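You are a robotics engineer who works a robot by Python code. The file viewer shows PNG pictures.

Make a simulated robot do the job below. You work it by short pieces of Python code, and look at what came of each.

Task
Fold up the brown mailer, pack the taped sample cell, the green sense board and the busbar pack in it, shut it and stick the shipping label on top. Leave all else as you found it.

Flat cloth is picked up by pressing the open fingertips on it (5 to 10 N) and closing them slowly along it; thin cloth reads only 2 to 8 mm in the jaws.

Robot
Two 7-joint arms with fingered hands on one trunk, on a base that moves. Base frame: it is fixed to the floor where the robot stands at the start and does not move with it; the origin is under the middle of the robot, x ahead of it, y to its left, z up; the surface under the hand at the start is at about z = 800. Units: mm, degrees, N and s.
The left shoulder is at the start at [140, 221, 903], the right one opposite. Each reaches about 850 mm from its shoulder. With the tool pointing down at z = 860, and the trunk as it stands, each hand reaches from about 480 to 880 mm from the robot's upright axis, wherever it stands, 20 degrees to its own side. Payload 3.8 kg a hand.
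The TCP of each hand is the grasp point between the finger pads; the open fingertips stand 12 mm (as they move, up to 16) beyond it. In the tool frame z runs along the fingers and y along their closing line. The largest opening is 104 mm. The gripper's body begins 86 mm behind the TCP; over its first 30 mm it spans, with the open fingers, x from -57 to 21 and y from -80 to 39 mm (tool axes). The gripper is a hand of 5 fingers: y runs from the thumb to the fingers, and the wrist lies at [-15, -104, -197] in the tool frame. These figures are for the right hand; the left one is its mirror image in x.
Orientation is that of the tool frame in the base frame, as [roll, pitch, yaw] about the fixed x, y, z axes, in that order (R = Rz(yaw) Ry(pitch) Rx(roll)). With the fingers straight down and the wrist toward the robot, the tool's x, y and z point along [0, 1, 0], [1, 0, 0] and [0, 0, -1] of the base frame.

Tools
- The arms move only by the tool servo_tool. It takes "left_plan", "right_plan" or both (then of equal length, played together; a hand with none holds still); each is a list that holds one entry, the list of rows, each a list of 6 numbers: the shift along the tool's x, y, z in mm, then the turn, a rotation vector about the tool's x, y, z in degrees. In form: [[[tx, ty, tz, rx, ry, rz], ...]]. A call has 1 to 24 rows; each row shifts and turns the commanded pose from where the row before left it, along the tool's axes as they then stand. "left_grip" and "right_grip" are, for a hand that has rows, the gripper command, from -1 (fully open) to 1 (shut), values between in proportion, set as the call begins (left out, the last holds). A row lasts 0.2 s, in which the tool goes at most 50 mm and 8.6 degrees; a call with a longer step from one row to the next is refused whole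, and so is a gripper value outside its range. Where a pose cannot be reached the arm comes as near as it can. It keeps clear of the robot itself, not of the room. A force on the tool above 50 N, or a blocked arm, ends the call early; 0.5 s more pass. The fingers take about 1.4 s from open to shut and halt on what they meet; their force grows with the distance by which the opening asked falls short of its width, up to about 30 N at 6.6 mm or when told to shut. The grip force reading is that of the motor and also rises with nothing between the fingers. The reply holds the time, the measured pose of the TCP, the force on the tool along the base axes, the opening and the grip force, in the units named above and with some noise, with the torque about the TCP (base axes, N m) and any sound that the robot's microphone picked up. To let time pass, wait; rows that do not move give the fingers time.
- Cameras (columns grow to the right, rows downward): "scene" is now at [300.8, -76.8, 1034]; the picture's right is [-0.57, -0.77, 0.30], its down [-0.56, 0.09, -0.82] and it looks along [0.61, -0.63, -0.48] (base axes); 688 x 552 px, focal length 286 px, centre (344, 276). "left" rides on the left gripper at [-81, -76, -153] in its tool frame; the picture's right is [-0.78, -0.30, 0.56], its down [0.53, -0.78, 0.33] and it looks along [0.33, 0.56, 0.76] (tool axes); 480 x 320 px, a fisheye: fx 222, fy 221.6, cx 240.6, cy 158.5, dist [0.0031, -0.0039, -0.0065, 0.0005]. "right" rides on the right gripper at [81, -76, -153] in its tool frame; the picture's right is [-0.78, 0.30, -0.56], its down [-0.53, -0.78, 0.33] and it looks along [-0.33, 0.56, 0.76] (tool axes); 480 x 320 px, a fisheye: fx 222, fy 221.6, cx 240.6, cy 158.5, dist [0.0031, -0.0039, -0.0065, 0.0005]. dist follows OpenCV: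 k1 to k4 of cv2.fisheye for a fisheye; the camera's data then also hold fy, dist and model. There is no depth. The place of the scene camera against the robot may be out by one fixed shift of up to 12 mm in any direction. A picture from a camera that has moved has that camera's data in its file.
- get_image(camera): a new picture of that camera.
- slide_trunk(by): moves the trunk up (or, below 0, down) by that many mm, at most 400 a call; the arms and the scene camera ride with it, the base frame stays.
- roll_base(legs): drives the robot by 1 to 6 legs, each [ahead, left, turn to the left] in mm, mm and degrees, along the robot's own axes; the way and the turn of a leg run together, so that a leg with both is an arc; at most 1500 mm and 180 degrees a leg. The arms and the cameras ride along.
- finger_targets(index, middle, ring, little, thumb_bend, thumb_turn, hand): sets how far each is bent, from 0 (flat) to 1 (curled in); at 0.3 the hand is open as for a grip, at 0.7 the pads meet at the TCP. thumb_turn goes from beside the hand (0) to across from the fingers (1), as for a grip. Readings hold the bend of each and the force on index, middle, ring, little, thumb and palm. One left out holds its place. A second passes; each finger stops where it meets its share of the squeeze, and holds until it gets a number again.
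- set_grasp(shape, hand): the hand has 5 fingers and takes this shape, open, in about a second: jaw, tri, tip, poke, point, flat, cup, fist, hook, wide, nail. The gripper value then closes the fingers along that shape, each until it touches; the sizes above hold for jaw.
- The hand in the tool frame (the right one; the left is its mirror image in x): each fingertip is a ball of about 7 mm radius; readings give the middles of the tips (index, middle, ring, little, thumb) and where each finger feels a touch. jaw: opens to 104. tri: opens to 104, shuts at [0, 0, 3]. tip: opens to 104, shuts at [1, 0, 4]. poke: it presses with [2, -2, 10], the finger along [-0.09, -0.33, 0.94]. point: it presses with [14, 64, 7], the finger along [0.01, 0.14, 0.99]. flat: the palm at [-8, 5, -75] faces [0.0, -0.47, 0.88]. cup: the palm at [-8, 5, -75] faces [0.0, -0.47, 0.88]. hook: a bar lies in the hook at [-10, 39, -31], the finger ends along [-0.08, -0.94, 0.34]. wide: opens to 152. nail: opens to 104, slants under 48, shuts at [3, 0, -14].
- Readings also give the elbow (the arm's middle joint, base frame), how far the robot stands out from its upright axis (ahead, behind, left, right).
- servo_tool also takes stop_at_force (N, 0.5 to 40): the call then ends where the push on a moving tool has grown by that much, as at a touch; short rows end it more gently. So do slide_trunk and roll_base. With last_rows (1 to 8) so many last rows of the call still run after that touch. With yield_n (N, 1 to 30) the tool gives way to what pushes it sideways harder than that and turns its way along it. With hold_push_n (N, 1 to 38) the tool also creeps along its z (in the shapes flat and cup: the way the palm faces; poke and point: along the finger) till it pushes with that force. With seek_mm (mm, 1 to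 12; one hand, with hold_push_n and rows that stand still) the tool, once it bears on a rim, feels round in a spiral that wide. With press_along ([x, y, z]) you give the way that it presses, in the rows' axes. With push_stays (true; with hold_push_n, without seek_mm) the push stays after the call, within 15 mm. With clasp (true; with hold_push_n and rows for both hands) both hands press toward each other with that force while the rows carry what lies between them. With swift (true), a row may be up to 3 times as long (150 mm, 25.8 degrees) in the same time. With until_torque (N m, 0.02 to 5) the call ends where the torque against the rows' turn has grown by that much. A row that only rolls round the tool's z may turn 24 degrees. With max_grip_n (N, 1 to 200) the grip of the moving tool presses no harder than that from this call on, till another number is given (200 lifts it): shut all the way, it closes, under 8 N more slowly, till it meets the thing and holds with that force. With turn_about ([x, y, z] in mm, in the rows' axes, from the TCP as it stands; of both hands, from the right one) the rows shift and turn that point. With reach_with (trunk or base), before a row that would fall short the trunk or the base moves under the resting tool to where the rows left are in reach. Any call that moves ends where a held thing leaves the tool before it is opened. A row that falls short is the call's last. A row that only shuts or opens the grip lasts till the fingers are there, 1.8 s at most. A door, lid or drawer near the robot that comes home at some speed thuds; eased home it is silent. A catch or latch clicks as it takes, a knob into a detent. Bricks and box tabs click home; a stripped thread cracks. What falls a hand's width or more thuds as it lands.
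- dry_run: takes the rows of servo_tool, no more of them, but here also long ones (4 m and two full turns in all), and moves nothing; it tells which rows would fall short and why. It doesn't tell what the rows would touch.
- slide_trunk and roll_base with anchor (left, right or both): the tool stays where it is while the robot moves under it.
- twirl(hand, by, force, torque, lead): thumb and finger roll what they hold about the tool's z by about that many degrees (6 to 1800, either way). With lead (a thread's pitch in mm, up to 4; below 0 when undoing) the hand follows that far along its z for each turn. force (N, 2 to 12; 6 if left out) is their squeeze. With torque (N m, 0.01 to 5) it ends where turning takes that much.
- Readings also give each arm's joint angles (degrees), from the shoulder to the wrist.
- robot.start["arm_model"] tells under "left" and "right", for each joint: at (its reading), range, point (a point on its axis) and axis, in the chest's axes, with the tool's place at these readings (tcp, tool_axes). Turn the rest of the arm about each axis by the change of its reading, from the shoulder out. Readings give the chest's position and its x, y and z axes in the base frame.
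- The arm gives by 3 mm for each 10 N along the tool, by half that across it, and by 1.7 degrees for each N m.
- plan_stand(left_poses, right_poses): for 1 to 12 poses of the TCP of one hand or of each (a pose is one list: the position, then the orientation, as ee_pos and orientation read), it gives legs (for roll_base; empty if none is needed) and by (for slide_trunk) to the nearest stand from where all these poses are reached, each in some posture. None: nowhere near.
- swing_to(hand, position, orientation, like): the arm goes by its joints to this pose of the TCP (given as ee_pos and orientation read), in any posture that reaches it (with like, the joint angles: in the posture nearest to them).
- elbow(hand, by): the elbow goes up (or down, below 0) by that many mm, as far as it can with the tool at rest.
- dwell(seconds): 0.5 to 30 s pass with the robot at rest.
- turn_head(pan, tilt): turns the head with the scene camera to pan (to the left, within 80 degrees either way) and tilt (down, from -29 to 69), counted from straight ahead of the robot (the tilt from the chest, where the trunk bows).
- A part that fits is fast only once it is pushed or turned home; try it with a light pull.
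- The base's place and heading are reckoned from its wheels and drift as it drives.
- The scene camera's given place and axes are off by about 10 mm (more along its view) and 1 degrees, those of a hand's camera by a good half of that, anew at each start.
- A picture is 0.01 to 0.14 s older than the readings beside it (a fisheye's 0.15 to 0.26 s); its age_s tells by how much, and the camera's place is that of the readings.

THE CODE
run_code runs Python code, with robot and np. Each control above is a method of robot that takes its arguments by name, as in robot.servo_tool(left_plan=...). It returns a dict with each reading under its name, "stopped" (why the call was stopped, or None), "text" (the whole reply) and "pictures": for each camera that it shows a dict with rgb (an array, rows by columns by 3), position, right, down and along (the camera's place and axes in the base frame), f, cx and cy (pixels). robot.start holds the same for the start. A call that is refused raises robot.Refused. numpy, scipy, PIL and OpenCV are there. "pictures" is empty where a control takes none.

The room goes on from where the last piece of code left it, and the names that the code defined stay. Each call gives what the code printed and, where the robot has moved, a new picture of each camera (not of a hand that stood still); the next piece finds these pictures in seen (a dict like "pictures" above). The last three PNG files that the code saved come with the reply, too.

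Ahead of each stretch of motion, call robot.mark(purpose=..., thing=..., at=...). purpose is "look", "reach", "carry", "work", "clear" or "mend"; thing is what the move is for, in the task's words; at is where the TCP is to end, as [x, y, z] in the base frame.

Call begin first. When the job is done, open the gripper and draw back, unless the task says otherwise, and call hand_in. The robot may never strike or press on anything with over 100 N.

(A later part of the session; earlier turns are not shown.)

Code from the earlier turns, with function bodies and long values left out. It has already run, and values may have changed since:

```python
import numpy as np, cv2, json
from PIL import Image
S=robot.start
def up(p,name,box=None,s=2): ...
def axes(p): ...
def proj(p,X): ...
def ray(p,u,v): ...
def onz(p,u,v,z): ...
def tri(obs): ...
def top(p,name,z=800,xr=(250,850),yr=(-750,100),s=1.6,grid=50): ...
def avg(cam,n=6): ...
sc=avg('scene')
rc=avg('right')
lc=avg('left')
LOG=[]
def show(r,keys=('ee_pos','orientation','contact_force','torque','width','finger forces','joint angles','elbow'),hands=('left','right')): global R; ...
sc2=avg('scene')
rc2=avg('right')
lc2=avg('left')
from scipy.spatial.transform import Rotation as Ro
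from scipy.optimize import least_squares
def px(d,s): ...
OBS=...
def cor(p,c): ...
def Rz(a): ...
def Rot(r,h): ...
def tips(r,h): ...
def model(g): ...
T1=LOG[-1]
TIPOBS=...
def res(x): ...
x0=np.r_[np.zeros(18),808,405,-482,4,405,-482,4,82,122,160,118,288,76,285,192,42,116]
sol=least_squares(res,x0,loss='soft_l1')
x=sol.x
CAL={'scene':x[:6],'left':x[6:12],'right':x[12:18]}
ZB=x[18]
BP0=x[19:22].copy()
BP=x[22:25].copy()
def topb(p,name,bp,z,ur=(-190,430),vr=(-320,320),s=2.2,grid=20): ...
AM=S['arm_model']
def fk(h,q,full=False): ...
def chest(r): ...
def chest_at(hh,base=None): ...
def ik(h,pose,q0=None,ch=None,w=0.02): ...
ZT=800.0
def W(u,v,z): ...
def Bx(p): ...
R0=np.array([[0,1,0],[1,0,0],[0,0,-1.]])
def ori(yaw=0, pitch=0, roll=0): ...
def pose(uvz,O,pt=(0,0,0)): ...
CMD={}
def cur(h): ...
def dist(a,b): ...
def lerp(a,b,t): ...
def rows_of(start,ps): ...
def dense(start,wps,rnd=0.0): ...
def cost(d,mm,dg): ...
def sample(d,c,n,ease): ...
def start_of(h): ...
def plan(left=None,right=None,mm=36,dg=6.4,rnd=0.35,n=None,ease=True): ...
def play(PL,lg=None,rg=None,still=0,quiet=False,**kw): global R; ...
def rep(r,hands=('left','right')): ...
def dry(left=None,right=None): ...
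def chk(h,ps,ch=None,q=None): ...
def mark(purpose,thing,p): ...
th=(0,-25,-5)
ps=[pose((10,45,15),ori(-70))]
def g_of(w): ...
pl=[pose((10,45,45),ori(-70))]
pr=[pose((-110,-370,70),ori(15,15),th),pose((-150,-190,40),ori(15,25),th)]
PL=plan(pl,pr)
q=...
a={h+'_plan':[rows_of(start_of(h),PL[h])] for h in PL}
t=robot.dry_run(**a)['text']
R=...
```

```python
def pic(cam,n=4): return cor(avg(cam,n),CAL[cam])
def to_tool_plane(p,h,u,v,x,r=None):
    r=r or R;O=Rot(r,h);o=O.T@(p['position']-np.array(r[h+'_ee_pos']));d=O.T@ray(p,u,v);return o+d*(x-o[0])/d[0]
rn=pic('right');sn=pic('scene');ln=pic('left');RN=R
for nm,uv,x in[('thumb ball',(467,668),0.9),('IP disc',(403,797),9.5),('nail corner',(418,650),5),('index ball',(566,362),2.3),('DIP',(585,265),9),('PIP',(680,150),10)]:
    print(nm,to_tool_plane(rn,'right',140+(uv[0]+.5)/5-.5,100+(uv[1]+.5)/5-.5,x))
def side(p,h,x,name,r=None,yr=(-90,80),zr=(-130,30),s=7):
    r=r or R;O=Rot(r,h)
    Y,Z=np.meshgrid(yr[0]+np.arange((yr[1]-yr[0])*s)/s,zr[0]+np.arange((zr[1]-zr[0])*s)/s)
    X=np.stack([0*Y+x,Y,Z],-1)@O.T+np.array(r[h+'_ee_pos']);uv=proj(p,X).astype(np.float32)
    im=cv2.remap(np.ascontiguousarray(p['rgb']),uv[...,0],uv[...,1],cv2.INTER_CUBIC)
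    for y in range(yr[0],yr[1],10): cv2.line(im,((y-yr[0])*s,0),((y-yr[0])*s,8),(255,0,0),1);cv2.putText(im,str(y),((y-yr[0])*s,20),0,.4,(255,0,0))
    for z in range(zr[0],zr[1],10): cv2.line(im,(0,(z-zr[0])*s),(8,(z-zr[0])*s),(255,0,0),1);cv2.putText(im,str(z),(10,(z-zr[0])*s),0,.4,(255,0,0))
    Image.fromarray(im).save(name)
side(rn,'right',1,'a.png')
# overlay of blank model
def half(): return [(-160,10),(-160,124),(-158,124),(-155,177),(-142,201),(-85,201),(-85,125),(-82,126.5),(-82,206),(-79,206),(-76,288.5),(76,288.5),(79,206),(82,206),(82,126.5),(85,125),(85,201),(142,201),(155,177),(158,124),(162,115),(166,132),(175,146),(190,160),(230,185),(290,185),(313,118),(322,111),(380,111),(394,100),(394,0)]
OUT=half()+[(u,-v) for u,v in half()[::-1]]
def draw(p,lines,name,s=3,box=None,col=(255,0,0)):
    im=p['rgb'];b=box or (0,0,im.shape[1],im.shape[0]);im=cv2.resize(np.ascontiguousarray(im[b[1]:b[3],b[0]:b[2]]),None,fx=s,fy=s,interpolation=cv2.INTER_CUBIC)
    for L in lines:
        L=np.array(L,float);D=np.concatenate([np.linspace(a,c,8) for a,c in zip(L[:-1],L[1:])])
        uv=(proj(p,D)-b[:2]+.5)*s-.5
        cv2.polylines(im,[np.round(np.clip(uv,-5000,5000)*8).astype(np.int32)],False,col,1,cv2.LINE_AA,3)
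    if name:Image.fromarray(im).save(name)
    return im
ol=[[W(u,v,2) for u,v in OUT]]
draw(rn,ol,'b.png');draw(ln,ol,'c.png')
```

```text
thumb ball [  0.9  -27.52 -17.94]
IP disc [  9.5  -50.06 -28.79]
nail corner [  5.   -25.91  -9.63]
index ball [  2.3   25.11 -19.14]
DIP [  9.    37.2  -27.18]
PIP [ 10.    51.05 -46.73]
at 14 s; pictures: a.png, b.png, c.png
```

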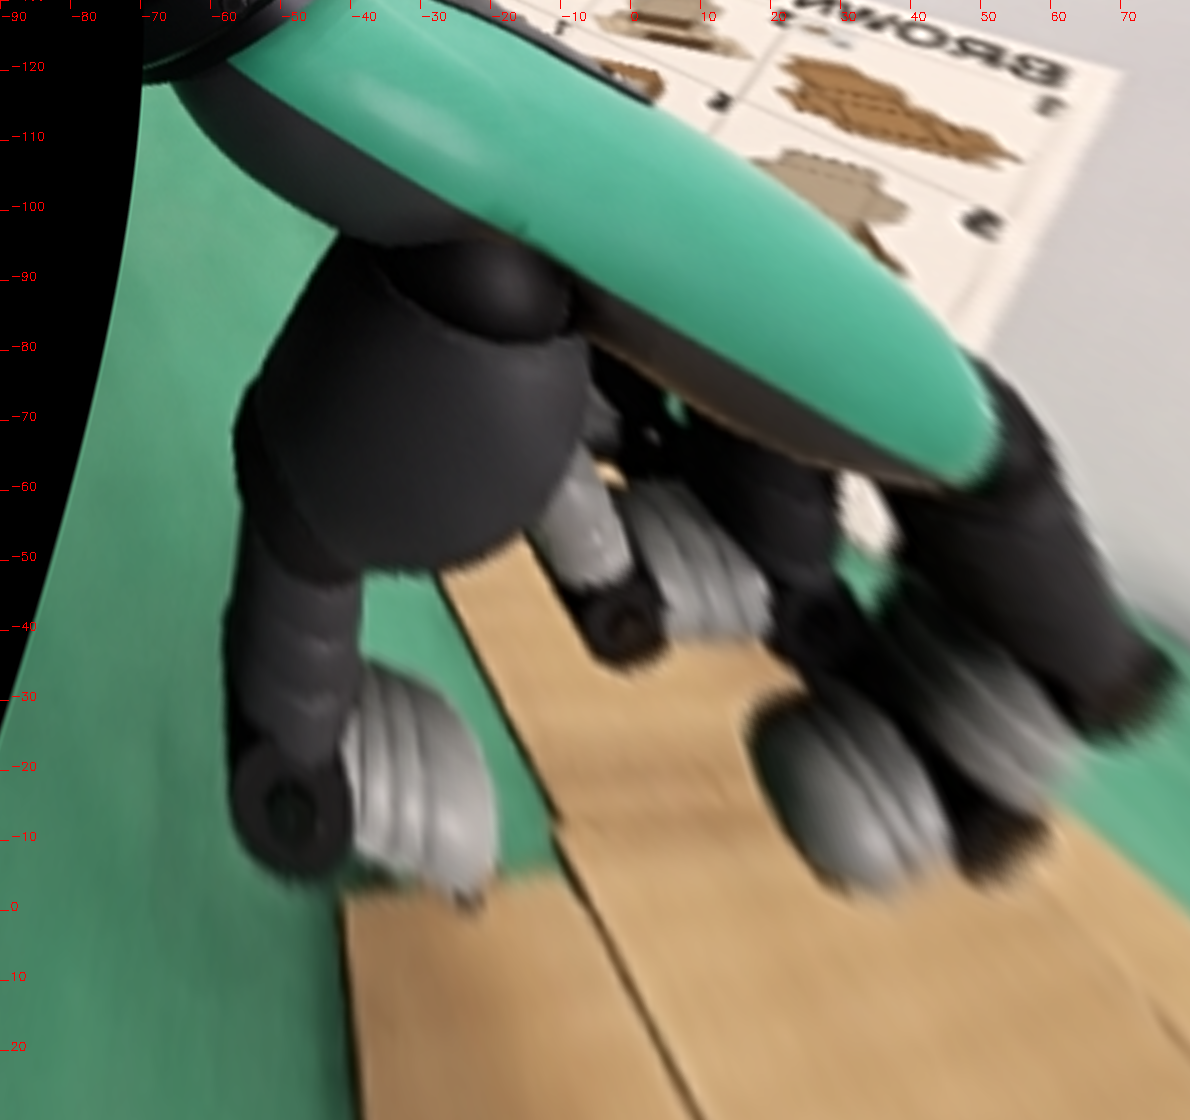

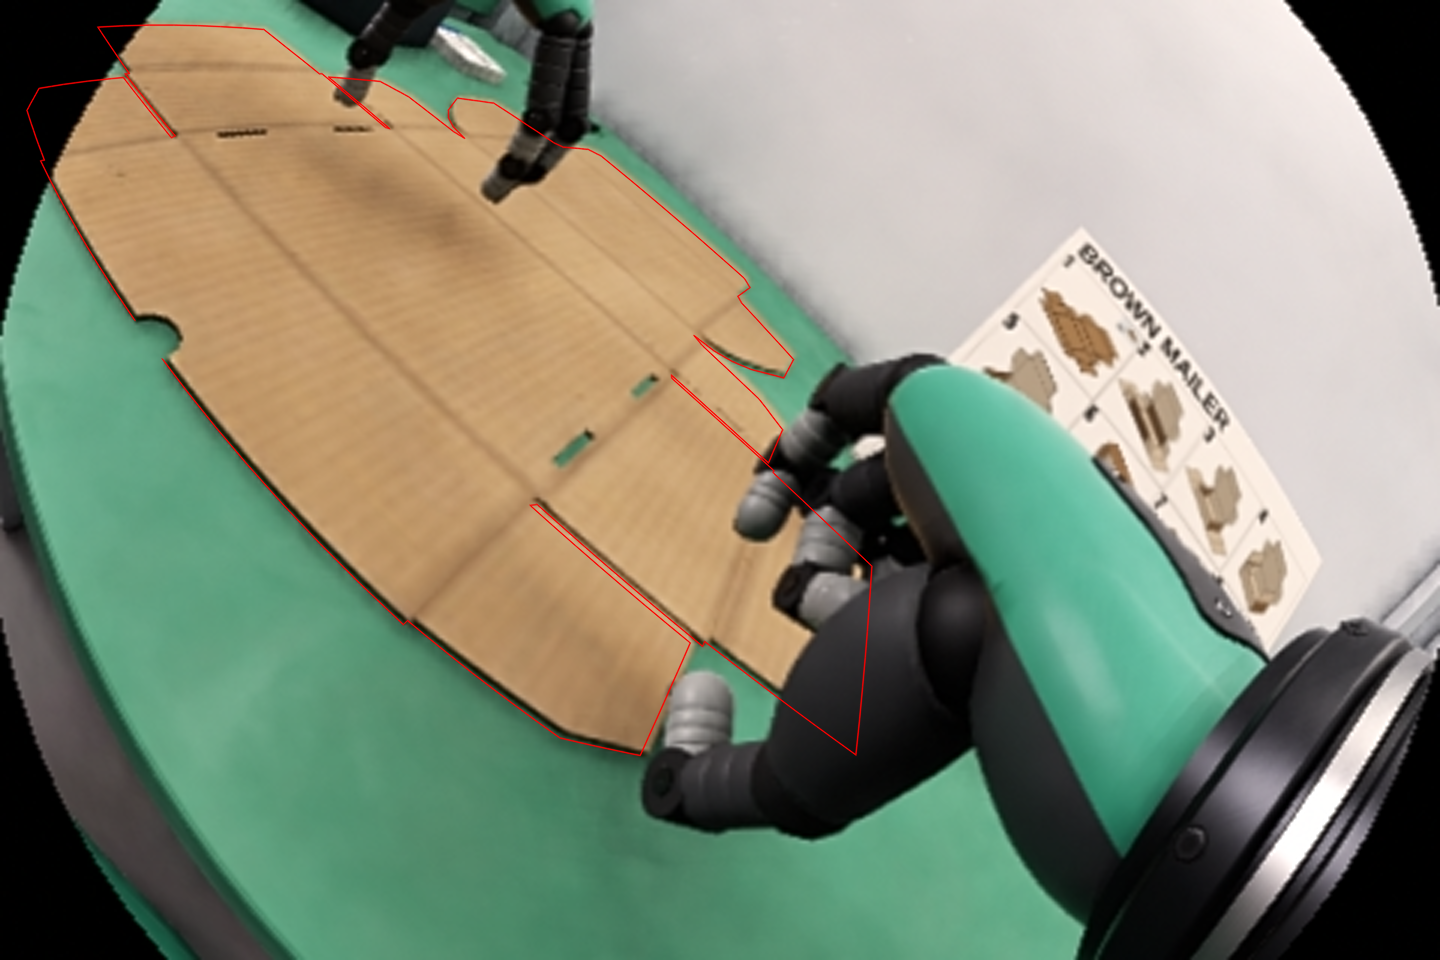

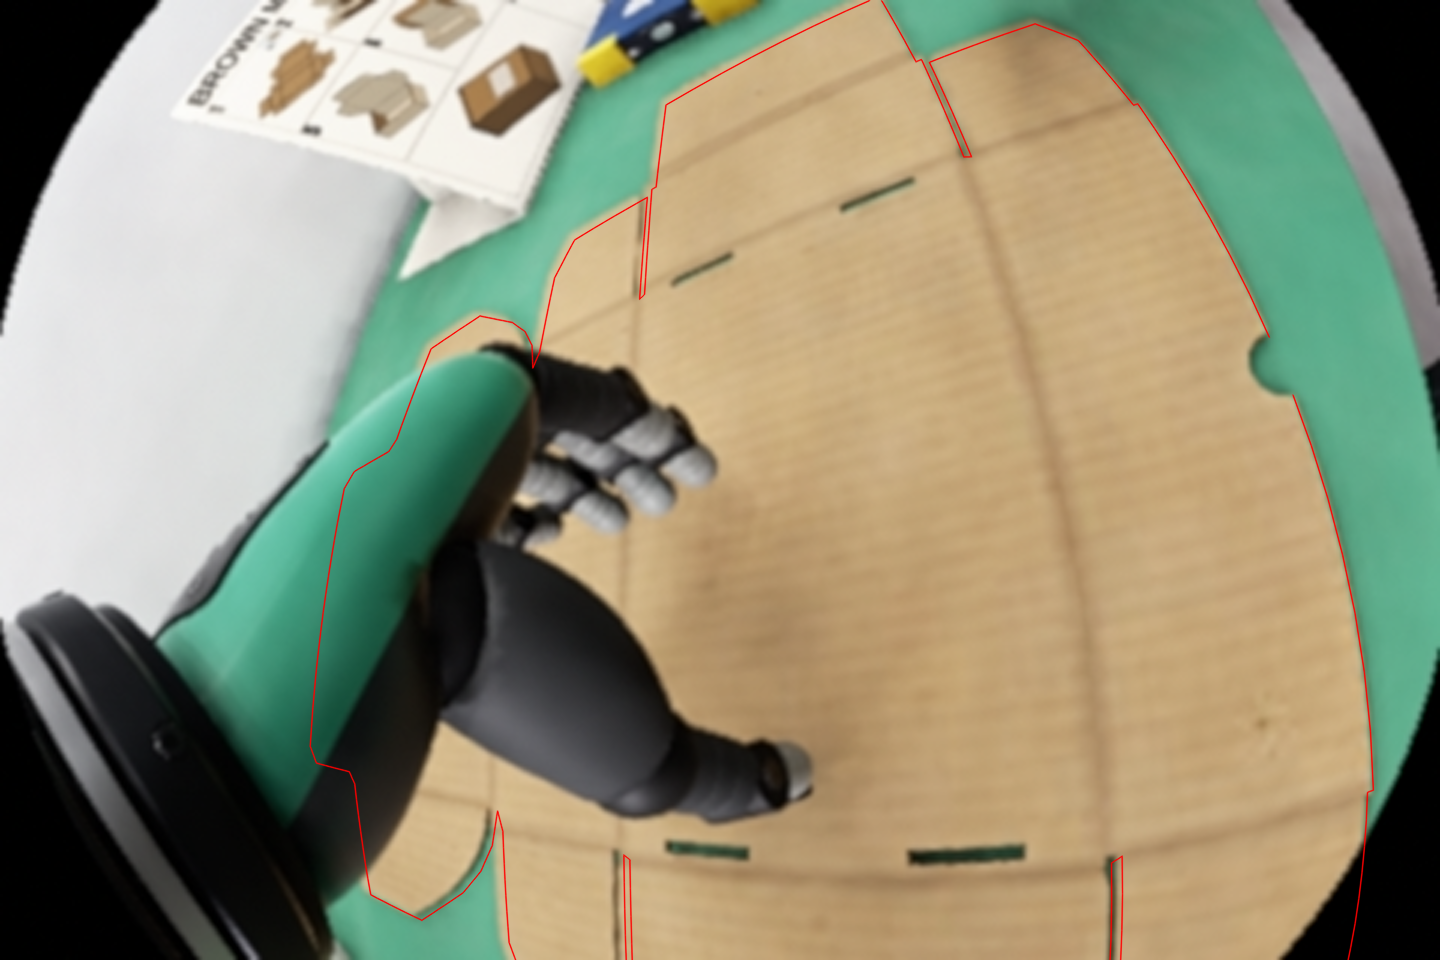

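```python
TH=(0.7,-27.7,-14.7); IX=(2.0,27.4,-14.6)
OF=ori(8,7)
pl=[pose((10,45,18),ori(-70))]
pr=[pose((-172,-115,26),ori(10,10),TH),pose((-174,-88,13),OF,TH)]
PL=plan(pl,pr,mm=25,dg=5)
a={h+'_plan':[rows_of(start_of(h),PL[h])] for h in PL};t=robot.dry_run(**a)['text'];print(t)
if 'fall short' not in t:
    mark('reach','brown mailer',pr[-1])
    r=play(PL)
    mark('work','brown mailer',pose((10,45,12),ori(-70)))
    r=play({'left':[start_of('left')]*4},hold_push_n=15,push_stays=True)
    print(r['text'])
```

```text
every row is in reach
left fingertips at the last pose, as now bent (base frame): [[429.0, -504.0, 815.0], [445.0, -497.0, 815.0], [460.0, -492.0, 819.0], [474.0, -485.0, 834.0], [395.0, -416.0, 816.0]]
right fingertips at the last pose, as now bent (base frame): [[295.0, -594.0, 819.0], [265.0, -612.0, 848.0], [263.0, -628.0, 855.0], [264.0, -640.0, 862.0], [242.0, -607.0, 813.0]]
left err [1.3 0.2]; right err [2.3 0.2]; 
t 15.0 stopped: None
left uvz [10.  44.2 19. ] F [-0.3  0.  -0.1] T [0.0, 0.0, -0.01] w 78.3 ff [0.0, 0.0, 0.0, 0.0, 0.0, 0.0] q [82, 38, -103, 93, 90, -34, -20] elb [-195.  395.  338.]
   index [20.5 -1.5 15. ] mid [36.2  3.9 14.5] thumb [-6.7 89.6 16.2]
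right uvz [-145.   -84.8   -0.5] F [-0.9  0.5  0. ] T [0.0, -0.01, 0.0] w 40.2 ff [0.0, 0.1, 0.0, 0.0, 0.0, 0.0] q [72, 52, -118, 136, -2, -75, 101] elb [-264. -421.  307.]
   index [-120.1  -78.9   17.3] mid [-152.6  -94.6   45.8] thumb [-174.1  -87.9   10.8]
  * left joints allow a turn about the tool's z of [140.0, 0.0]
  * right joints allow a turn about the tool's z of [80.0, -70.0]
left err [4.6 0.5]; 
t 16.0 stopped: None
left uvz [ 9.8 43.7 13.6] F [-1.4  0.  17. ] T [-0.04, -0.02, 0.01] w 77.2 ff [0.4, 8.1, 0.0, 0.1, 6.6, 0.0] q [81, 38, -103, 92, 90, -33, -20] elb [-193.  390.  336.]
   index [20.5 -2.1 10. ] mid [35.3  5.3 10.2] thumb [-7.2 89.5 10.7]
  * left_mean force [0.11, 0.33, 8.52]
  * left_still pressing with 15
  * left_touch [[-9.8, 50.4, 11.7], [8.3, 45.0, 10.9], None, None, [-4.0, -53.9, 10.0]]
  * right_mean force [0.21, -0.06, -0.21]
  * left joints allow a turn about the tool's z of [140.0, 0.0]
clock: 16.0
left_ee_pos: [415.3, -460.1, 813.6]
left_orientation: [179.6, -0.3, 24.6]
left_contact_force: [-1.4, -0.1, 17.0]
left_mean force: [0.11, 0.33, 8.52]
left_still pressing with: 15
left_torque: [-0.04, -0.02, 0.01]
left_width: 77.2
left_gripper_force: 0.2
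left_shape: jaw
left_bend: [0.4, 0.41, 0.39, 0.39, 0.4, 0.99]
left_finger forces: [0.4, 8.1, 0.0, 0.1, 6.6, 0.0]
left_fingertips: [[-5.6, 46.6, 3.9], [10.9, 44.7, 3.8], [26.6, 48.1, -1.1], [42.9, 47.9, -14.5], [-0.4, -48.9, 2.6]]
left_touch: [[-9.8, 50.4, 11.7], [8.3, 45.0, 10.9], -, -, [-4.0, -53.9, 10.0]]
left_joint angles: [81.0, 37.8, -103.2, 92.2, 89.9, -32.8, -20.2]
left_elbow: [184.6, -131.2, 1136.5]
right_ee_pos: [271.3, -601.0, 800.4]
right_orientation: [173.0, 0.2, 102.6]
right_contact_force: [-0.2, -0.3, -0.5]
right_mean force: [0.21, -0.06, -0.21]
right_torque: [0.0, 0.01, 0.01]
right_width: 40.2
right_gripper_force: 0.1
right_shape: nail
right_bend: [0.65, 0.93, 0.95, 0.96, 0.43, 1.0]
right_finger forces: [0.0, 0.1, 0.1, 0.1, 0.1, 0.0]
right_fingertips: [[2.3, 27.4, -14.6], [-8.8, -3.3, -47.0], [-24.3, -7.5, -55.2], [-37.1, -8.1, -61.9], [0.9, -27.7, -14.7]]
right_joint angles: [71.6, 52.2, -118.5, 136.1, -2.1, -75.0, 101.3]
right_elbow: [182.8, -946.6, 1109.7]
left joints allow a turn about the tool's z of: [140.0, 0.0]
trunk travel left (down, up): [-274.0, 182.0]
robot x, y, heading: [-62.6, -526.1, 4.3]
stands out: [548.0, 340.0, 451.0, 501.0]
chest position: [-67.6, -528.8, 1204.4]
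chest axes: [[0.9934, 0.0757, -0.0864], [-0.076, 0.9971, 0.0], [0.0861, 0.0066, 0.9963]]
head pan, tilt: [0.1, 45.1]
at 16 s; pictures: scene, right, left
```

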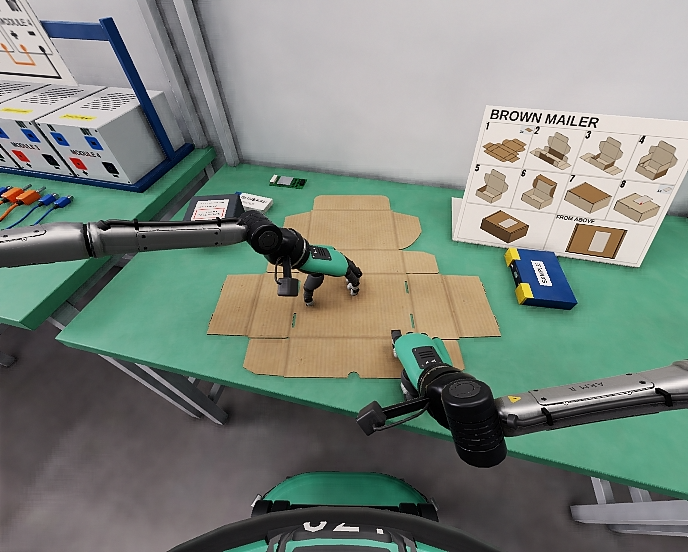

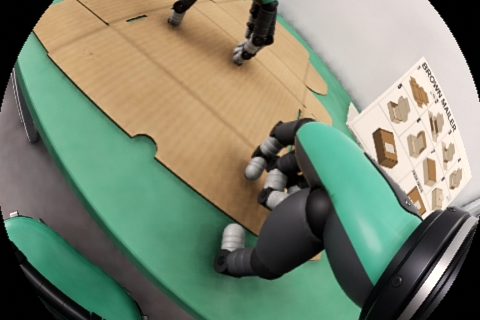

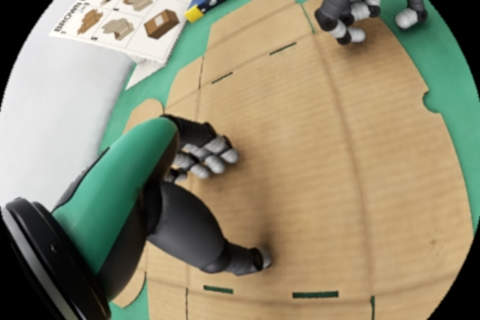

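```python
def shift(p,d): return (p[0]+Rz(BP[2])@np.array(d,float),p[1])
def down(h): return [float(v) for v in start_of(h)[1].T@[0,0,-1]]
p0=start_of('right')
ps=[p0,p0,p0]+[shift(p0,(2.5*i,0,0)) for i in range(1,9)]
mark('work','brown mailer front wall',ps[-1])
r=play({'right':ps},hold_push_n=3,press_along=down('right'),stop_at_force=7)
print(r['right_fingertips'],r['left_contact_force'])
up(avg('right',2),'a.png',box=(140,100,380,320),s=5);up(avg('left',2),'b.png',box=(300,0,480,140),s=7)
```

```text
right err [9.4 0.2]; 
t 18.4 stopped: stopped in row 10 (right hand): the force on the tool changed by as much as was asked; the commanded pose now lies on the row's line, as far along as the tool got
right uvz [-132.6  -84.4   -3.6] F [0.6 0.7 1.2] T [-0.03, 0.04, -0.01] w 40.2 ff [0.0, 0.1, 0.1, 0.0, 1.1, 0.0] q [72, 52, -117, 134, -1, -73, 100] elb [-258. -418.  307.]
   index [-107.7  -78.5   14.2] mid [-140.2  -94.3   42.7] thumb [-161.7  -87.6    7.7]
  * left_still pressing with 15
  * left_touch [None, [8.2, 54.8, 12.1], None, None, [-4.0, -53.5, 10.2]]
  * right_touch [None, None, None, None, [-2.2, -29.7, -8.0]]
  * right joints allow a turn about the tool's z of [80.0, -70.0]
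  * stopped in row 10 (right hand) the force on the tool changed by as much as was asked; the commanded pose now lies on the row's line, as far along as the tool got
[[2.3, 27.4, -14.6], [-8.8, -3.3, -47.0], [-24.3, -7.5, -55.2], [-37.1, -8.1, -61.9], [0.9, -27.7, -14.7]] [1.1, 1.0, 13.7]
at 18 s; pictures: scene, right, left, a.png, b.png
```

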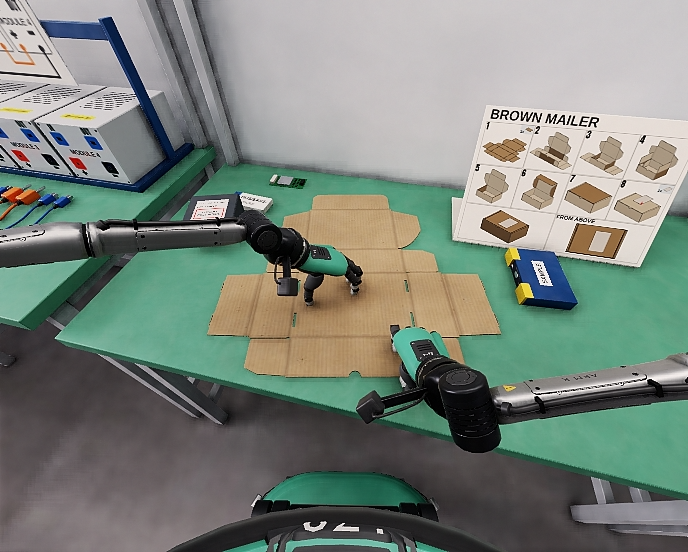

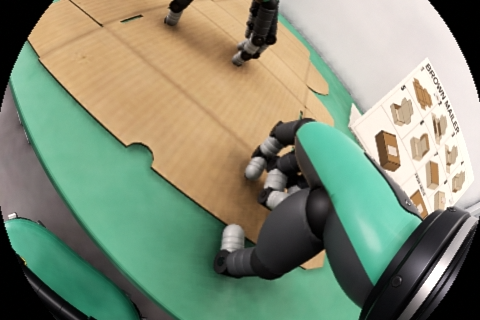

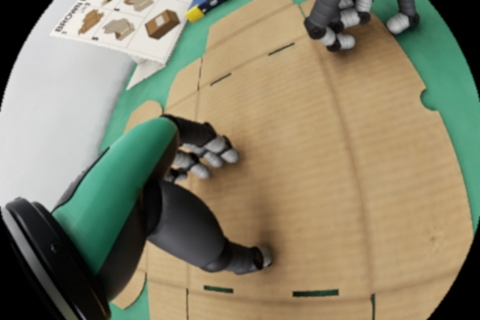

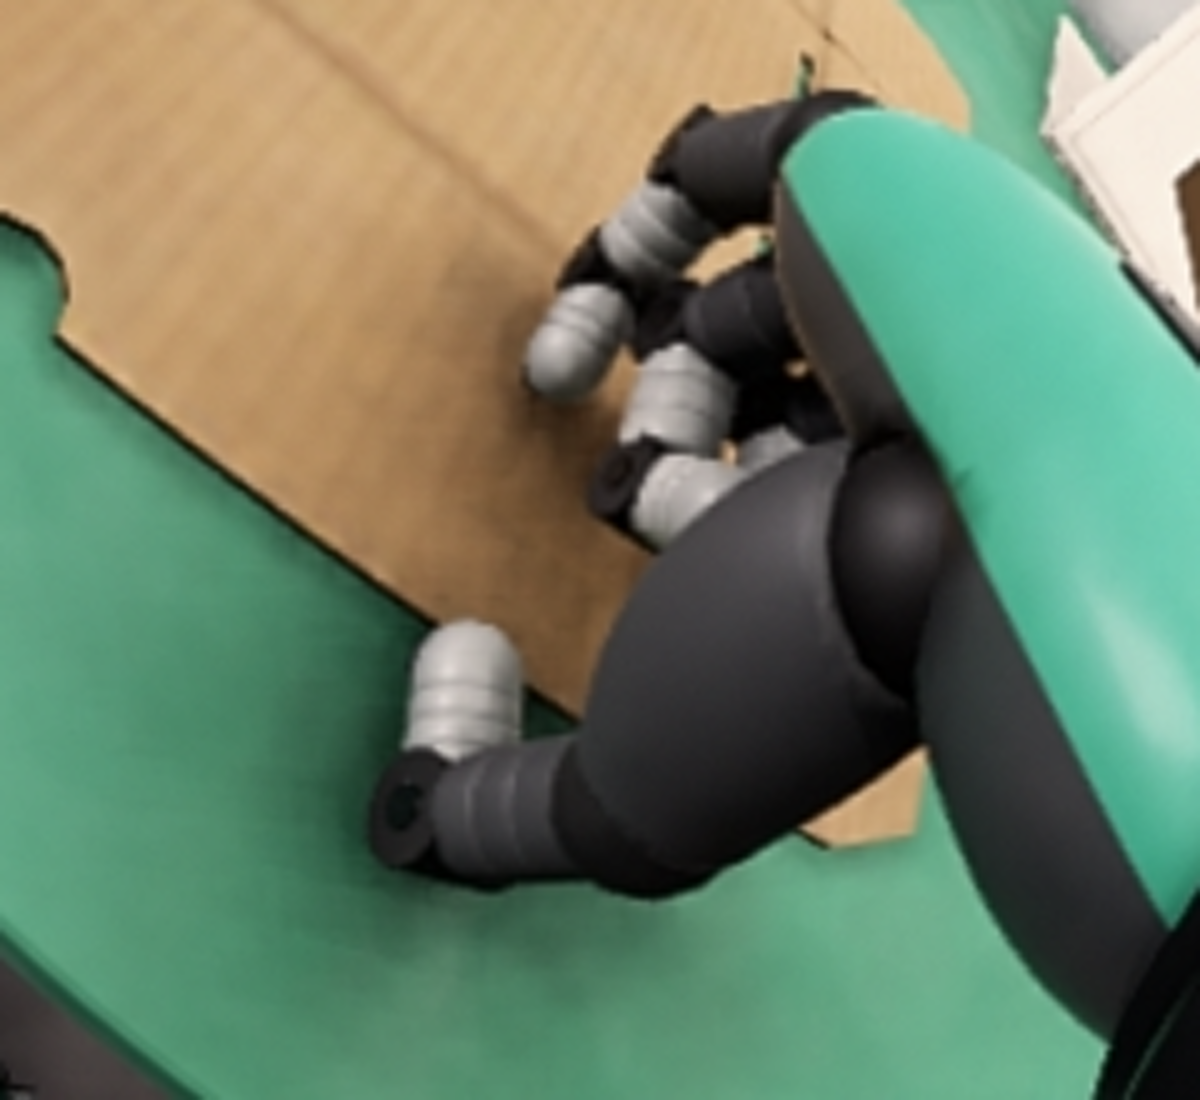

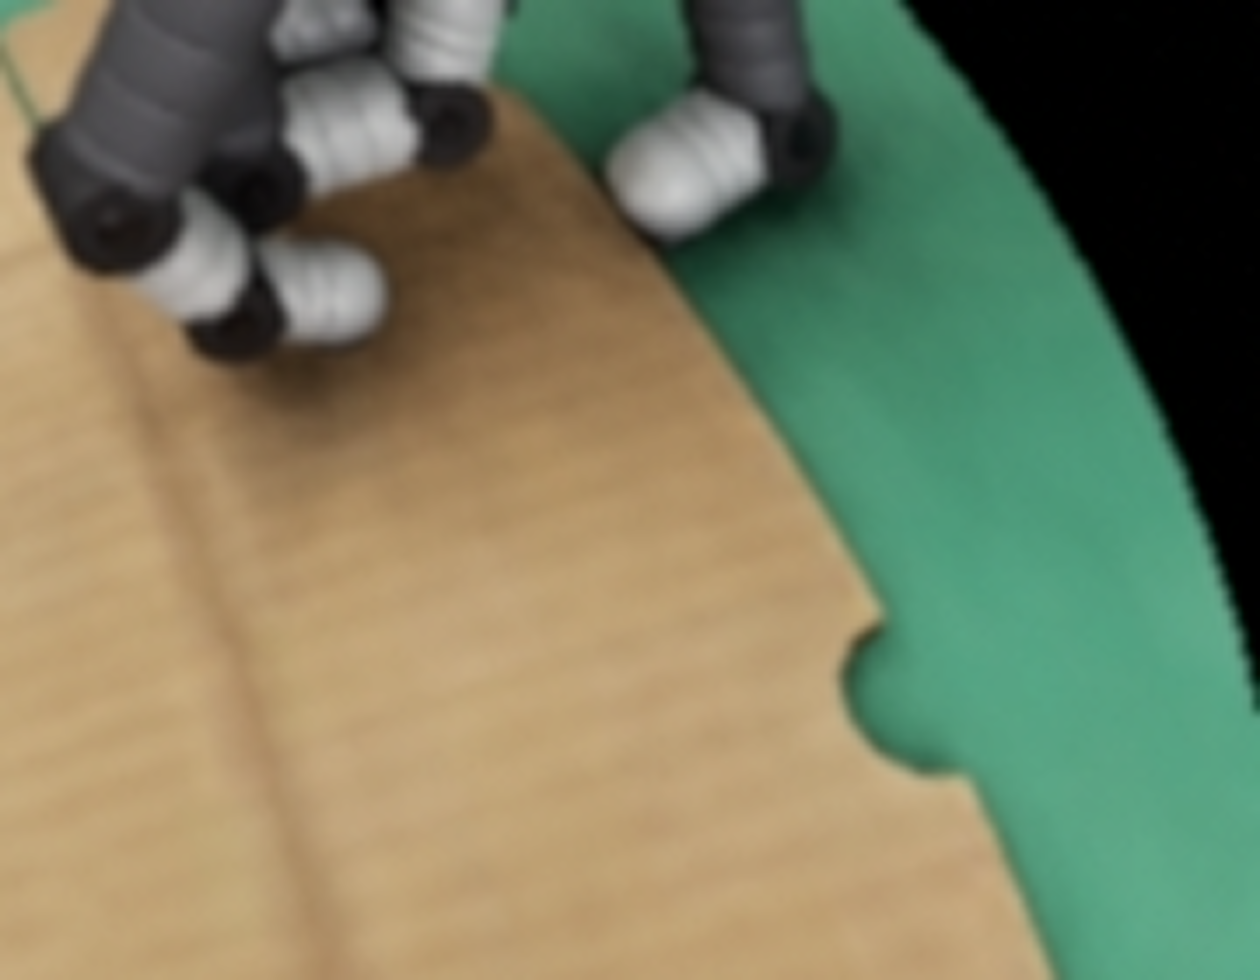

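```python
side(cor(sc,CAL['scene']),'right',3,'a.png',r=S,yr=(-90,-30),zr=(-40,20),s=16)
side(cor(sc,CAL['scene']),'right',8,'b.png',r=S,yr=(30,90),zr=(-40,20),s=16)
ln=pic('left',8);side(ln,'right',3,'c.png',yr=(-70,60),zr=(-50,10),s=11)
```

```text
at 18 s; pictures: a.png, b.png, c.png
```

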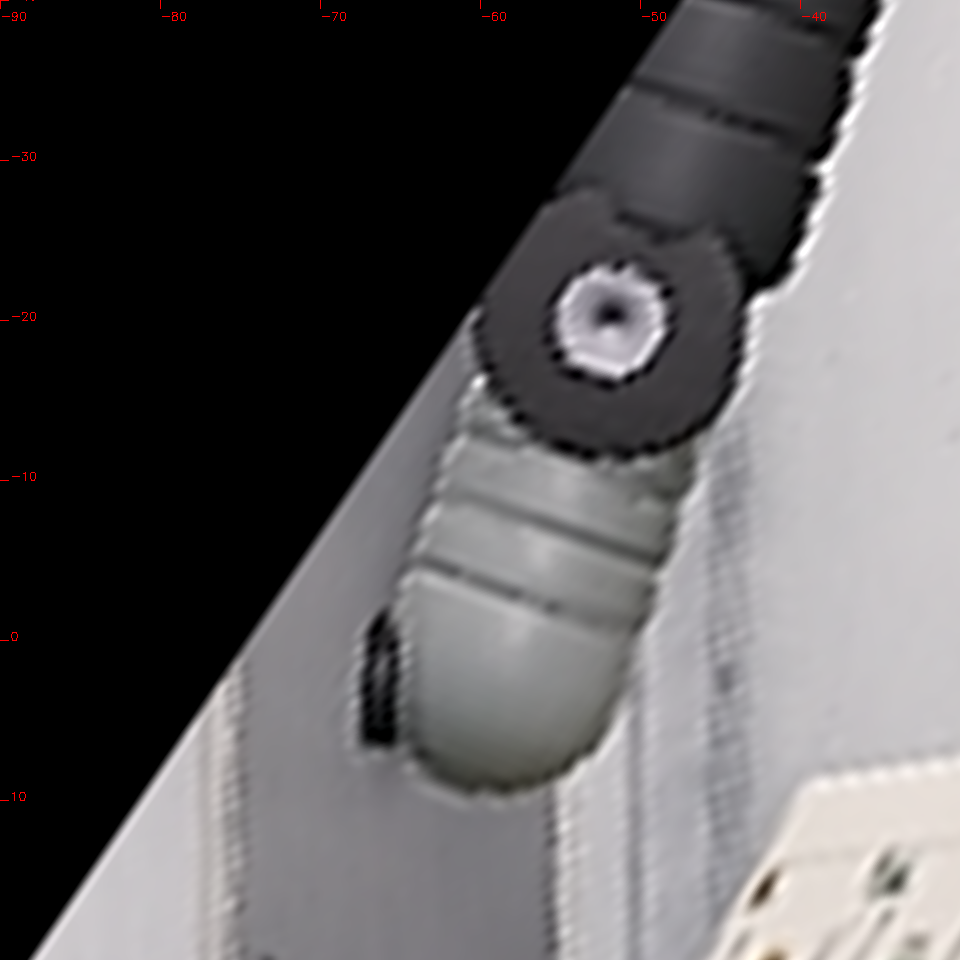

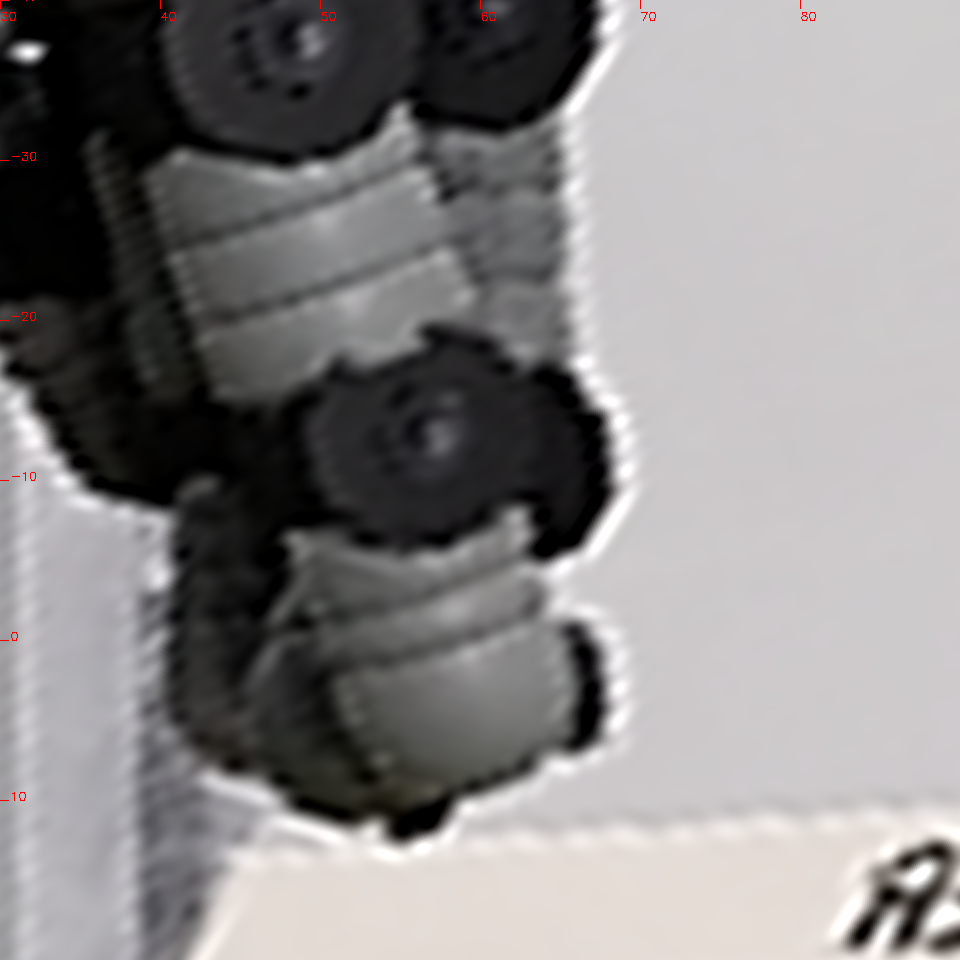

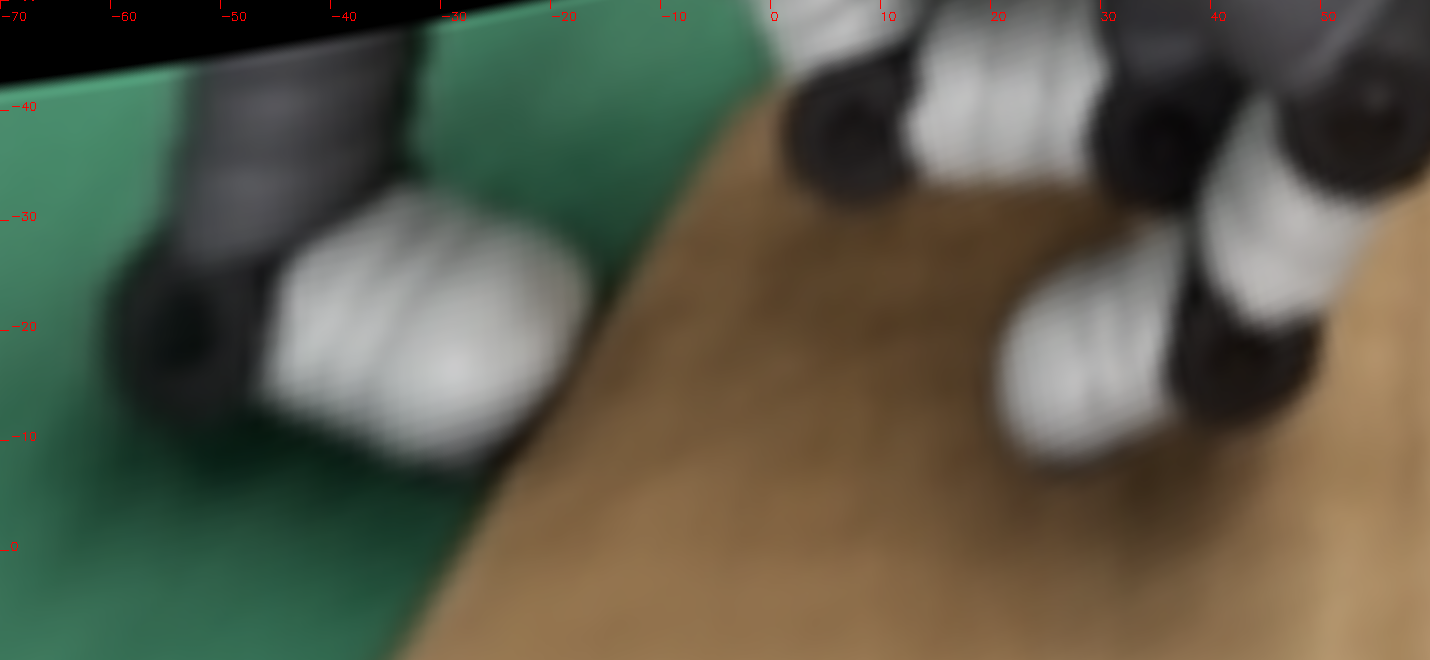

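```python
from scipy.ndimage import map_coordinates
def Wb(b,P): return np.asarray(P,float)@Rz(b[2]).T+[b[0],b[1],ZT]
def seg_samples(segs,step=8):
    P=[];N=[]
    for a,b in segs:
        a=np.array(a,float);b=np.array(b,float);L=np.linalg.norm(b-a)
        if L<15: continue
        t=(b-a)/L;n=np.array([-t[1],t[0]])
        for s_ in np.arange(5,L-4,step): P.append(a+t*s_);N.append(n)
    return np.array(P),np.array(N)
from matplotlib.path import Path as MP
def flat_samples(keep=lambda u,v:True):
    P,N=seg_samples(list(zip(OUT[:-1],OUT[1:])));mp=MP(OUT)
    N=np.where(mp.contains_points(P+N*1.0)[:,None],-N,N)
    ok=~mp.contains_points(P+N*9)&~mp.contains_points(P+N*5)&np.array([keep(*p) for p in P])
    return P[ok],N[ok]
def edge_obs(p,b,P,N,rng=6):
    c=p['rgb'][...,0].astype(float)-p['rgb'][...,1];G=p['rgb'][...,1].astype(float);out=[]
    for pt,n in zip(P,N):
        X=Wb(b,[*pt,2.2]);nw=Rz(b[2])@[*n,0];z=1.1 if nw@(p['position']-X)>0 else 2.2
        X=Wb(b,[*pt,z]);tw=np.cross([0,0,1],nw)
        if (X-p['position'])@p['along']<0.35*np.linalg.norm(X-p['position']): continue
        a=proj(p,X);t=proj(p,X+tw)-a;t/=np.linalg.norm(t);m=np.array([-t[1],t[0]]);m*=np.sign(m@(proj(p,X+nw)-a))
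        s_=np.arange(-rng-2,rng+2.01,.25);Q=a+s_[:,None]*m
        if Q.min()<1 or Q[:,0].max()>c.shape[1]-2 or Q[:,1].max()>c.shape[0]-2: continue
        pr=map_coordinates(c,Q[:,::-1].T,order=1);hi,lo=pr[:8].mean(),pr[-8:].mean()
        if hi<15 or lo>-30: continue
        mid=(hi+lo)/2;i=np.where((pr[:-1]>=mid)&(pr[1:]<mid))[0]
        if len(i)!=1: continue
        i=i[0];d=s_[i]+.25*(pr[i]-mid)/(pr[i]-pr[i+1]);out.append((np.array([*pt,z]),a+d*m,m))
    return out
def fit_flat(pics,b0=None,keep=lambda u,v:True):
    b=np.array(BP if b0 is None else b0,float);P,N=flat_samples(keep)
    for rng in(7,4,3):
        ob=[(p,edge_obs(p,b,P,N,rng)) for p in pics];ob=[(p,[np.array(z) for z in zip(*o)]) for p,o in ob if len(o)]
        f=lambda b:np.concatenate([((proj(p,Wb(b,o[0]))-o[1])*o[2]).sum(1) for p,o in ob])
        s=least_squares(f,b,loss='soft_l1',f_scale=.5);b=s.x
    return b,len(s.fun),float(np.median(abs(s.fun)))
sn=pic('scene');rn=pic('right')
for nm,p in(('s',sn),('l',ln),('r',rn),('s old',cor(sc2,CAL['scene']))): print(nm,fit_flat([p]))
print(BP)
```

```text
Traceback (most recent call last):
  File "code14", line 12, in <module>
    from matplotlib.path import Path as MP
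ModuleNotFoundError: No module named 'matplotlib'
at 18 s; pictures: none, as the robot has not moved
```

```python
def inside(P,poly=None):
    c=np.array(poly or OUT,np.float32).reshape(-1,1,2);return np.array([cv2.pointPolygonTest(c,(float(a),float(b)),False)>0 for a,b in P])
def flat_samples(keep=lambda u,v:True):
    P,N=seg_samples(list(zip(OUT[:-1],OUT[1:])))
    N=np.where(inside(P+N*1.0)[:,None],-N,N)
    ok=~inside(P+N*9)&~inside(P+N*5)&np.array([keep(*p) for p in P])
    return P[ok],N[ok]
def edge_obs(p,b,P,N,rng=6):
    c=p['rgb'][...,0].astype(float)-p['rgb'][...,1];out=[]
    for pt,n in zip(P,N):
        X=Wb(b,[*pt,2.2]);nw=Rz(b[2])@[*n,0];z=1.1 if nw@(p['position']-X)>0 else 2.2
        X=Wb(b,[*pt,z]);tw=np.cross([0,0,1],nw)
        if (X-p['position'])@p['along']<0.35*np.linalg.norm(X-p['position']): continue
        a=proj(p,X);t=proj(p,X+tw)-a;t/=np.linalg.norm(t);m=np.array([-t[1],t[0]]);m*=np.sign(m@(proj(p,X+nw)-a))
        s_=np.arange(-rng-2,rng+2.01,.25);Q=a+s_[:,None]*m
        if Q.min()<1 or Q[:,0].max()>c.shape[1]-2 or Q[:,1].max()>c.shape[0]-2: continue
        pr=map_coordinates(c,Q[:,::-1].T,order=1);hi,lo=pr[:8].mean(),pr[-8:].mean()
        if hi<15 or lo>-30: continue
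        mid=(hi+lo)/2;i=np.where((pr[:-1]>=mid)&(pr[1:]<mid))[0]
        if len(i)!=1: continue
        i=i[0];d=s_[i]+.25*(pr[i]-mid)/(pr[i]-pr[i+1]);out.append((np.array([*pt,z]),a+d*m,m))
    return out
def fit_flat(pics,b0=None,keep=lambda u,v:True):
    b=np.array(BP if b0 is None else b0,float);P,N=flat_samples(keep)
    for rng in(7,4,3):
        ob=[(p,edge_obs(p,b,P,N,rng)) for p in pics];ob=[(p,[np.array(z) for z in zip(*o)]) for p,o in ob if len(o)]
        f=lambda b:np.concatenate([((proj(p,Wb(b,o[0]))-o[1])*o[2]).sum(1) for p,o in ob])
        s=least_squares(f,b,loss='soft_l1',f_scale=.5);b=s.x
    return b,len(s.fun),float(np.median(abs(s.fun)))
sn=pic('scene');rn=pic('right')
for nm,p in(('s',sn),('l',ln),('r',rn),('s old',cor(sc2,CAL['scene']))): print(nm,fit_flat([p]))
print(BP)
```

```text
s (array([ 410.43, -504.27,    5.41]), 214, 0.32588000627155644)
l (array([ 413.52, -513.46,    6.81]), 82, 0.6372047006165975)
r (array([ 413.09, -508.66,    5.6 ]), 78, 0.32008607180115467)
s old (array([ 408.29, -503.8 ,    4.74]), 238, 0.3296870201659522)
[ 409.08 -504.41    4.67]
at 18 s; pictures: none, as the robot has not moved
```

```python
V=[('scene',0,sc),('right',0,rc),('left',0,lc),('scene',1,sc2),('right',1,rc2),('left',1,lc2),('scene',2,avg('scene')),('right',2,avg('right')),('left',2,avg('left'))]
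TIPOBS2=TIPOBS+[('left',V[8][2],tips(R,'right')[0],(300+338/7-.43,293/7-.43)),('left',V[8][2],tips(R,'right')[4],(300+668/7-.43,182/7-.43)),
 ('right',V[7][2],tips(R,'right')[4],(233.0,233.2)),('right',V[7][2],tips(R,'right')[0],(252.8,172.0))]
P_,N_=flat_samples()
x=np.r_[CAL['scene'],CAL['left'],CAL['right'],BP0,BP,410.6,-504.5,5.4,1,1]
def Wx(x,st,P): return Wb(x[18+3*st:21+3*st],P*[x[27],x[28],1])
for rng in(7,4,3):
    ob=[]
    for cam,st,p in V:
        c={'scene':x[:6],'left':x[6:12],'right':x[12:18]}[cam]
        o=edge_obs(cor(p,c),x[18+3*st:21+3*st],P_*x[27:29],N_,rng);o=[np.array(z) for z in zip(*o)];o[0]=o[0]/[x[27],x[28],1];ob.append((cam,st,p,o))
    def f(x):
        c={'scene':x[:6],'left':x[6:12],'right':x[12:18]}
        e=[((proj(cor(p,c[cam]),Wx(x,st,o[0]))-o[1])*o[2]).sum(1)/1.0 for cam,st,p,o in ob]
        e+=[(proj(cor(p,c[cam]),X)-uv)/1.0 for cam,p,X,uv in TIPOBS2]
        e+=[x[:3]/8,x[3:6],x[6:9]/4,x[9:12]/.6,x[12:15]/4,x[15:18]/.6,(x[27:29]-1)/.01]
        return np.concatenate(e)
    s=least_squares(f,x,loss='soft_l1',x_scale=np.r_[np.ones(27),.01,.01]);x=s.x
print(x[:18].reshape(3,6),x[18:27].reshape(3,3),x[27:]*100,np.median(abs(s.fun)),s.fun[-48:-20])
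CAL={'scene':x[:6].copy(),'left':x[6:12].copy(),'right':x[12:18].copy()};BP0=x[18:21].copy();BP1=x[21:24].copy();BP=x[24:27].copy()
for cam,st,p in V: print(cam,st,fit_flat([cor(p,CAL[cam])],x[18+3*st:21+3*st]))
rep(R)
```

```text
[[ 2.   13.06 -3.38  0.19 -0.56 -0.52]
 [ 0.01 -1.36  9.68 -0.09  0.17  0.13]
 [ 2.04 -2.39  9.11  0.11  0.54 -0.21]] [[ 414.6  -490.2     4.71]
 [ 409.42 -506.3     4.73]
 [ 411.91 -506.33    5.44]] [ 99.88 100.04] 0.22411939949870796 [ 0.46 -0.46  1.64  0.71 -0.96 -0.08 -0.34 -0.91 -1.43 -0.02 -0.71 -0.77  1.24 -0.57  1.57 -0.56 -4.83  1.46 -1.85  2.26 -0.86  0.39 -1.35  0.62 -0.72 -0.95
 -0.91 -3.03]
scene 0 (array([ 414.85, -490.82,    4.71]), 245, 0.1841306501397216)
right 0 (array([ 414.23, -490.19,    4.71]), 193, 0.21955393421020397)
left 0 (array([ 413.85, -488.79,    4.57]), 125, 0.1843079993819267)
scene 1 (array([ 409.28, -505.92,    4.68]), 238, 0.15846221392610163)
right 1 (array([ 409.2 , -506.18,    4.86]), 103, 0.2591430015454138)
left 1 (array([ 409.46, -506.97,    4.74]), 175, 0.24773148427377054)
scene 2 (array([ 411.33, -506.33,    5.33]), 214, 0.15436018619561792)
right 2 (array([ 412.43, -507.49,    5.53]), 76, 0.2733801682899488)
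left 2 (array([ 412.26, -506.94,    5.66]), 90, 0.15440034396815483)

t 18.4 stopped: stopped in row 10 (right hand): the force on the tool changed by as much as was asked; the commanded pose now lies on the row's line, as far along as the tool got
left uvz [10.  45.9 14.4] F [ 1.2  0.9 13.7] T [-0.2, -0.16, 0.03] w 82.2 ff [0.1, 8.7, 0.0, 0.0, 4.5, 0.1] q [81, 38, -103, 92, 90, -33, -20] elb [-192.  399.  333.]
   index [20.  0. 11.] mid [38.1 -0.2 11.6] thumb [-5.2 91.4 10.9]
right uvz [-136.4  -80.4   -3.6] F [0.6 0.6 1.2] T [-0.03, 0.04, -0.01] w 40.2 ff [0.0, 0.1, 0.1, 0.0, 1.1, 0.0] q [72, 52, -117, 134, -1, -73, 100] elb [-267. -412.  307.]
   index [-111.4  -74.8   14.2] mid [-144.1  -90.2   42.7] thumb [-165.5  -83.2    7.7]
  * left_still pressing with 15
  * left_touch [None, [8.2, 54.8, 12.1], None, None, [-4.0, -53.5, 10.2]]
  * right_touch [None, None, None, None, [-2.2, -29.7, -8.0]]
  * right joints allow a turn about the tool's z of [80.0, -70.0]
  * stopped in row 10 (right hand) the force on the tool changed by as much as was asked; the commanded pose now lies on the row's line, as far along as the tool got
at 18 s; pictures: none, as the robot has not moved
```

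```python
NE=(0.7,-23.8,-6.9)
p0=start_of('right');n0=Bx(p0[0]+p0[1]@NE);print(n0)
def pitched(O,d,yaw=0): 
    ax=Rz(BP[2]+yaw)@[0,-1,0];return Ro.from_rotvec(ax*np.radians(d)).as_matrix()@O
ps=[p0]*3
for hgt,dp in[(0.4,3),(0.9,6),(1.6,9),(3,11),(5,13),(7.5,14.5),(10,16),(12.5,17),(15,18),(17.5,18),(20,18)]:
    ps.append(pose((n0[0]+78.5-np.sqrt(78.5**2-hgt**2),n0[1],n0[2]+hgt),pitched(p0[1],dp),NE))
def along(h,d): return [float(v) for v in start_of(h)[1].T@Rz(BP[2])@np.array(d,float)]
mark('work','brown mailer front wall',ps[-1])
r=play({'right':ps},still=3,hold_push_n=4,press_along=along('right',(1,0,-0.2)))
print(r['right_fingertips'],r['left_contact_force'])
up(avg('right',2),'a.png',box=(140,100,380,320),s=5);up(avg('left',2),'b.png',box=(300,0,480,140),s=7)
```

```text
[-160.7   -82.82    0.39]
right err [11.1  0.3]; 
t 22.2 stopped: None
right uvz [-122.6  -79.7   24. ] F [1.  0.2 0.4] T [-0.02, 0.03, 0.01] w 40.3 ff [0.0, 0.0, 0.0, 0.0, 0.0, 0.1] q [66, 51, -120, 135, -25, -82, 105] elb [-276. -416.  289.]
   index [-104.4  -74.    48.6] mid [-144.1  -89.4   65.7] thumb [-153.8  -82.6   25.8]
  * left_mean force [0.92, -0.9, 14.61]
  * left_still pressing with 15
  * left_touch [None, [8.4, 48.9, 12.3], None, None, [-3.2, -51.3, 11.0]]
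  * right_mean force [0.43, 0.05, 0.02]
  * right joints allow a turn about the tool's z of [50.0, -80.0]
[[2.3, 27.4, -14.6], [-8.8, -3.3, -47.0], [-24.3, -7.5, -55.2], [-37.1, -8.1, -61.9], [0.9, -27.7, -14.7]] [0.3, -1.2, 14.0]
at 22 s; pictures: scene, right, left, a.png, b.png
```

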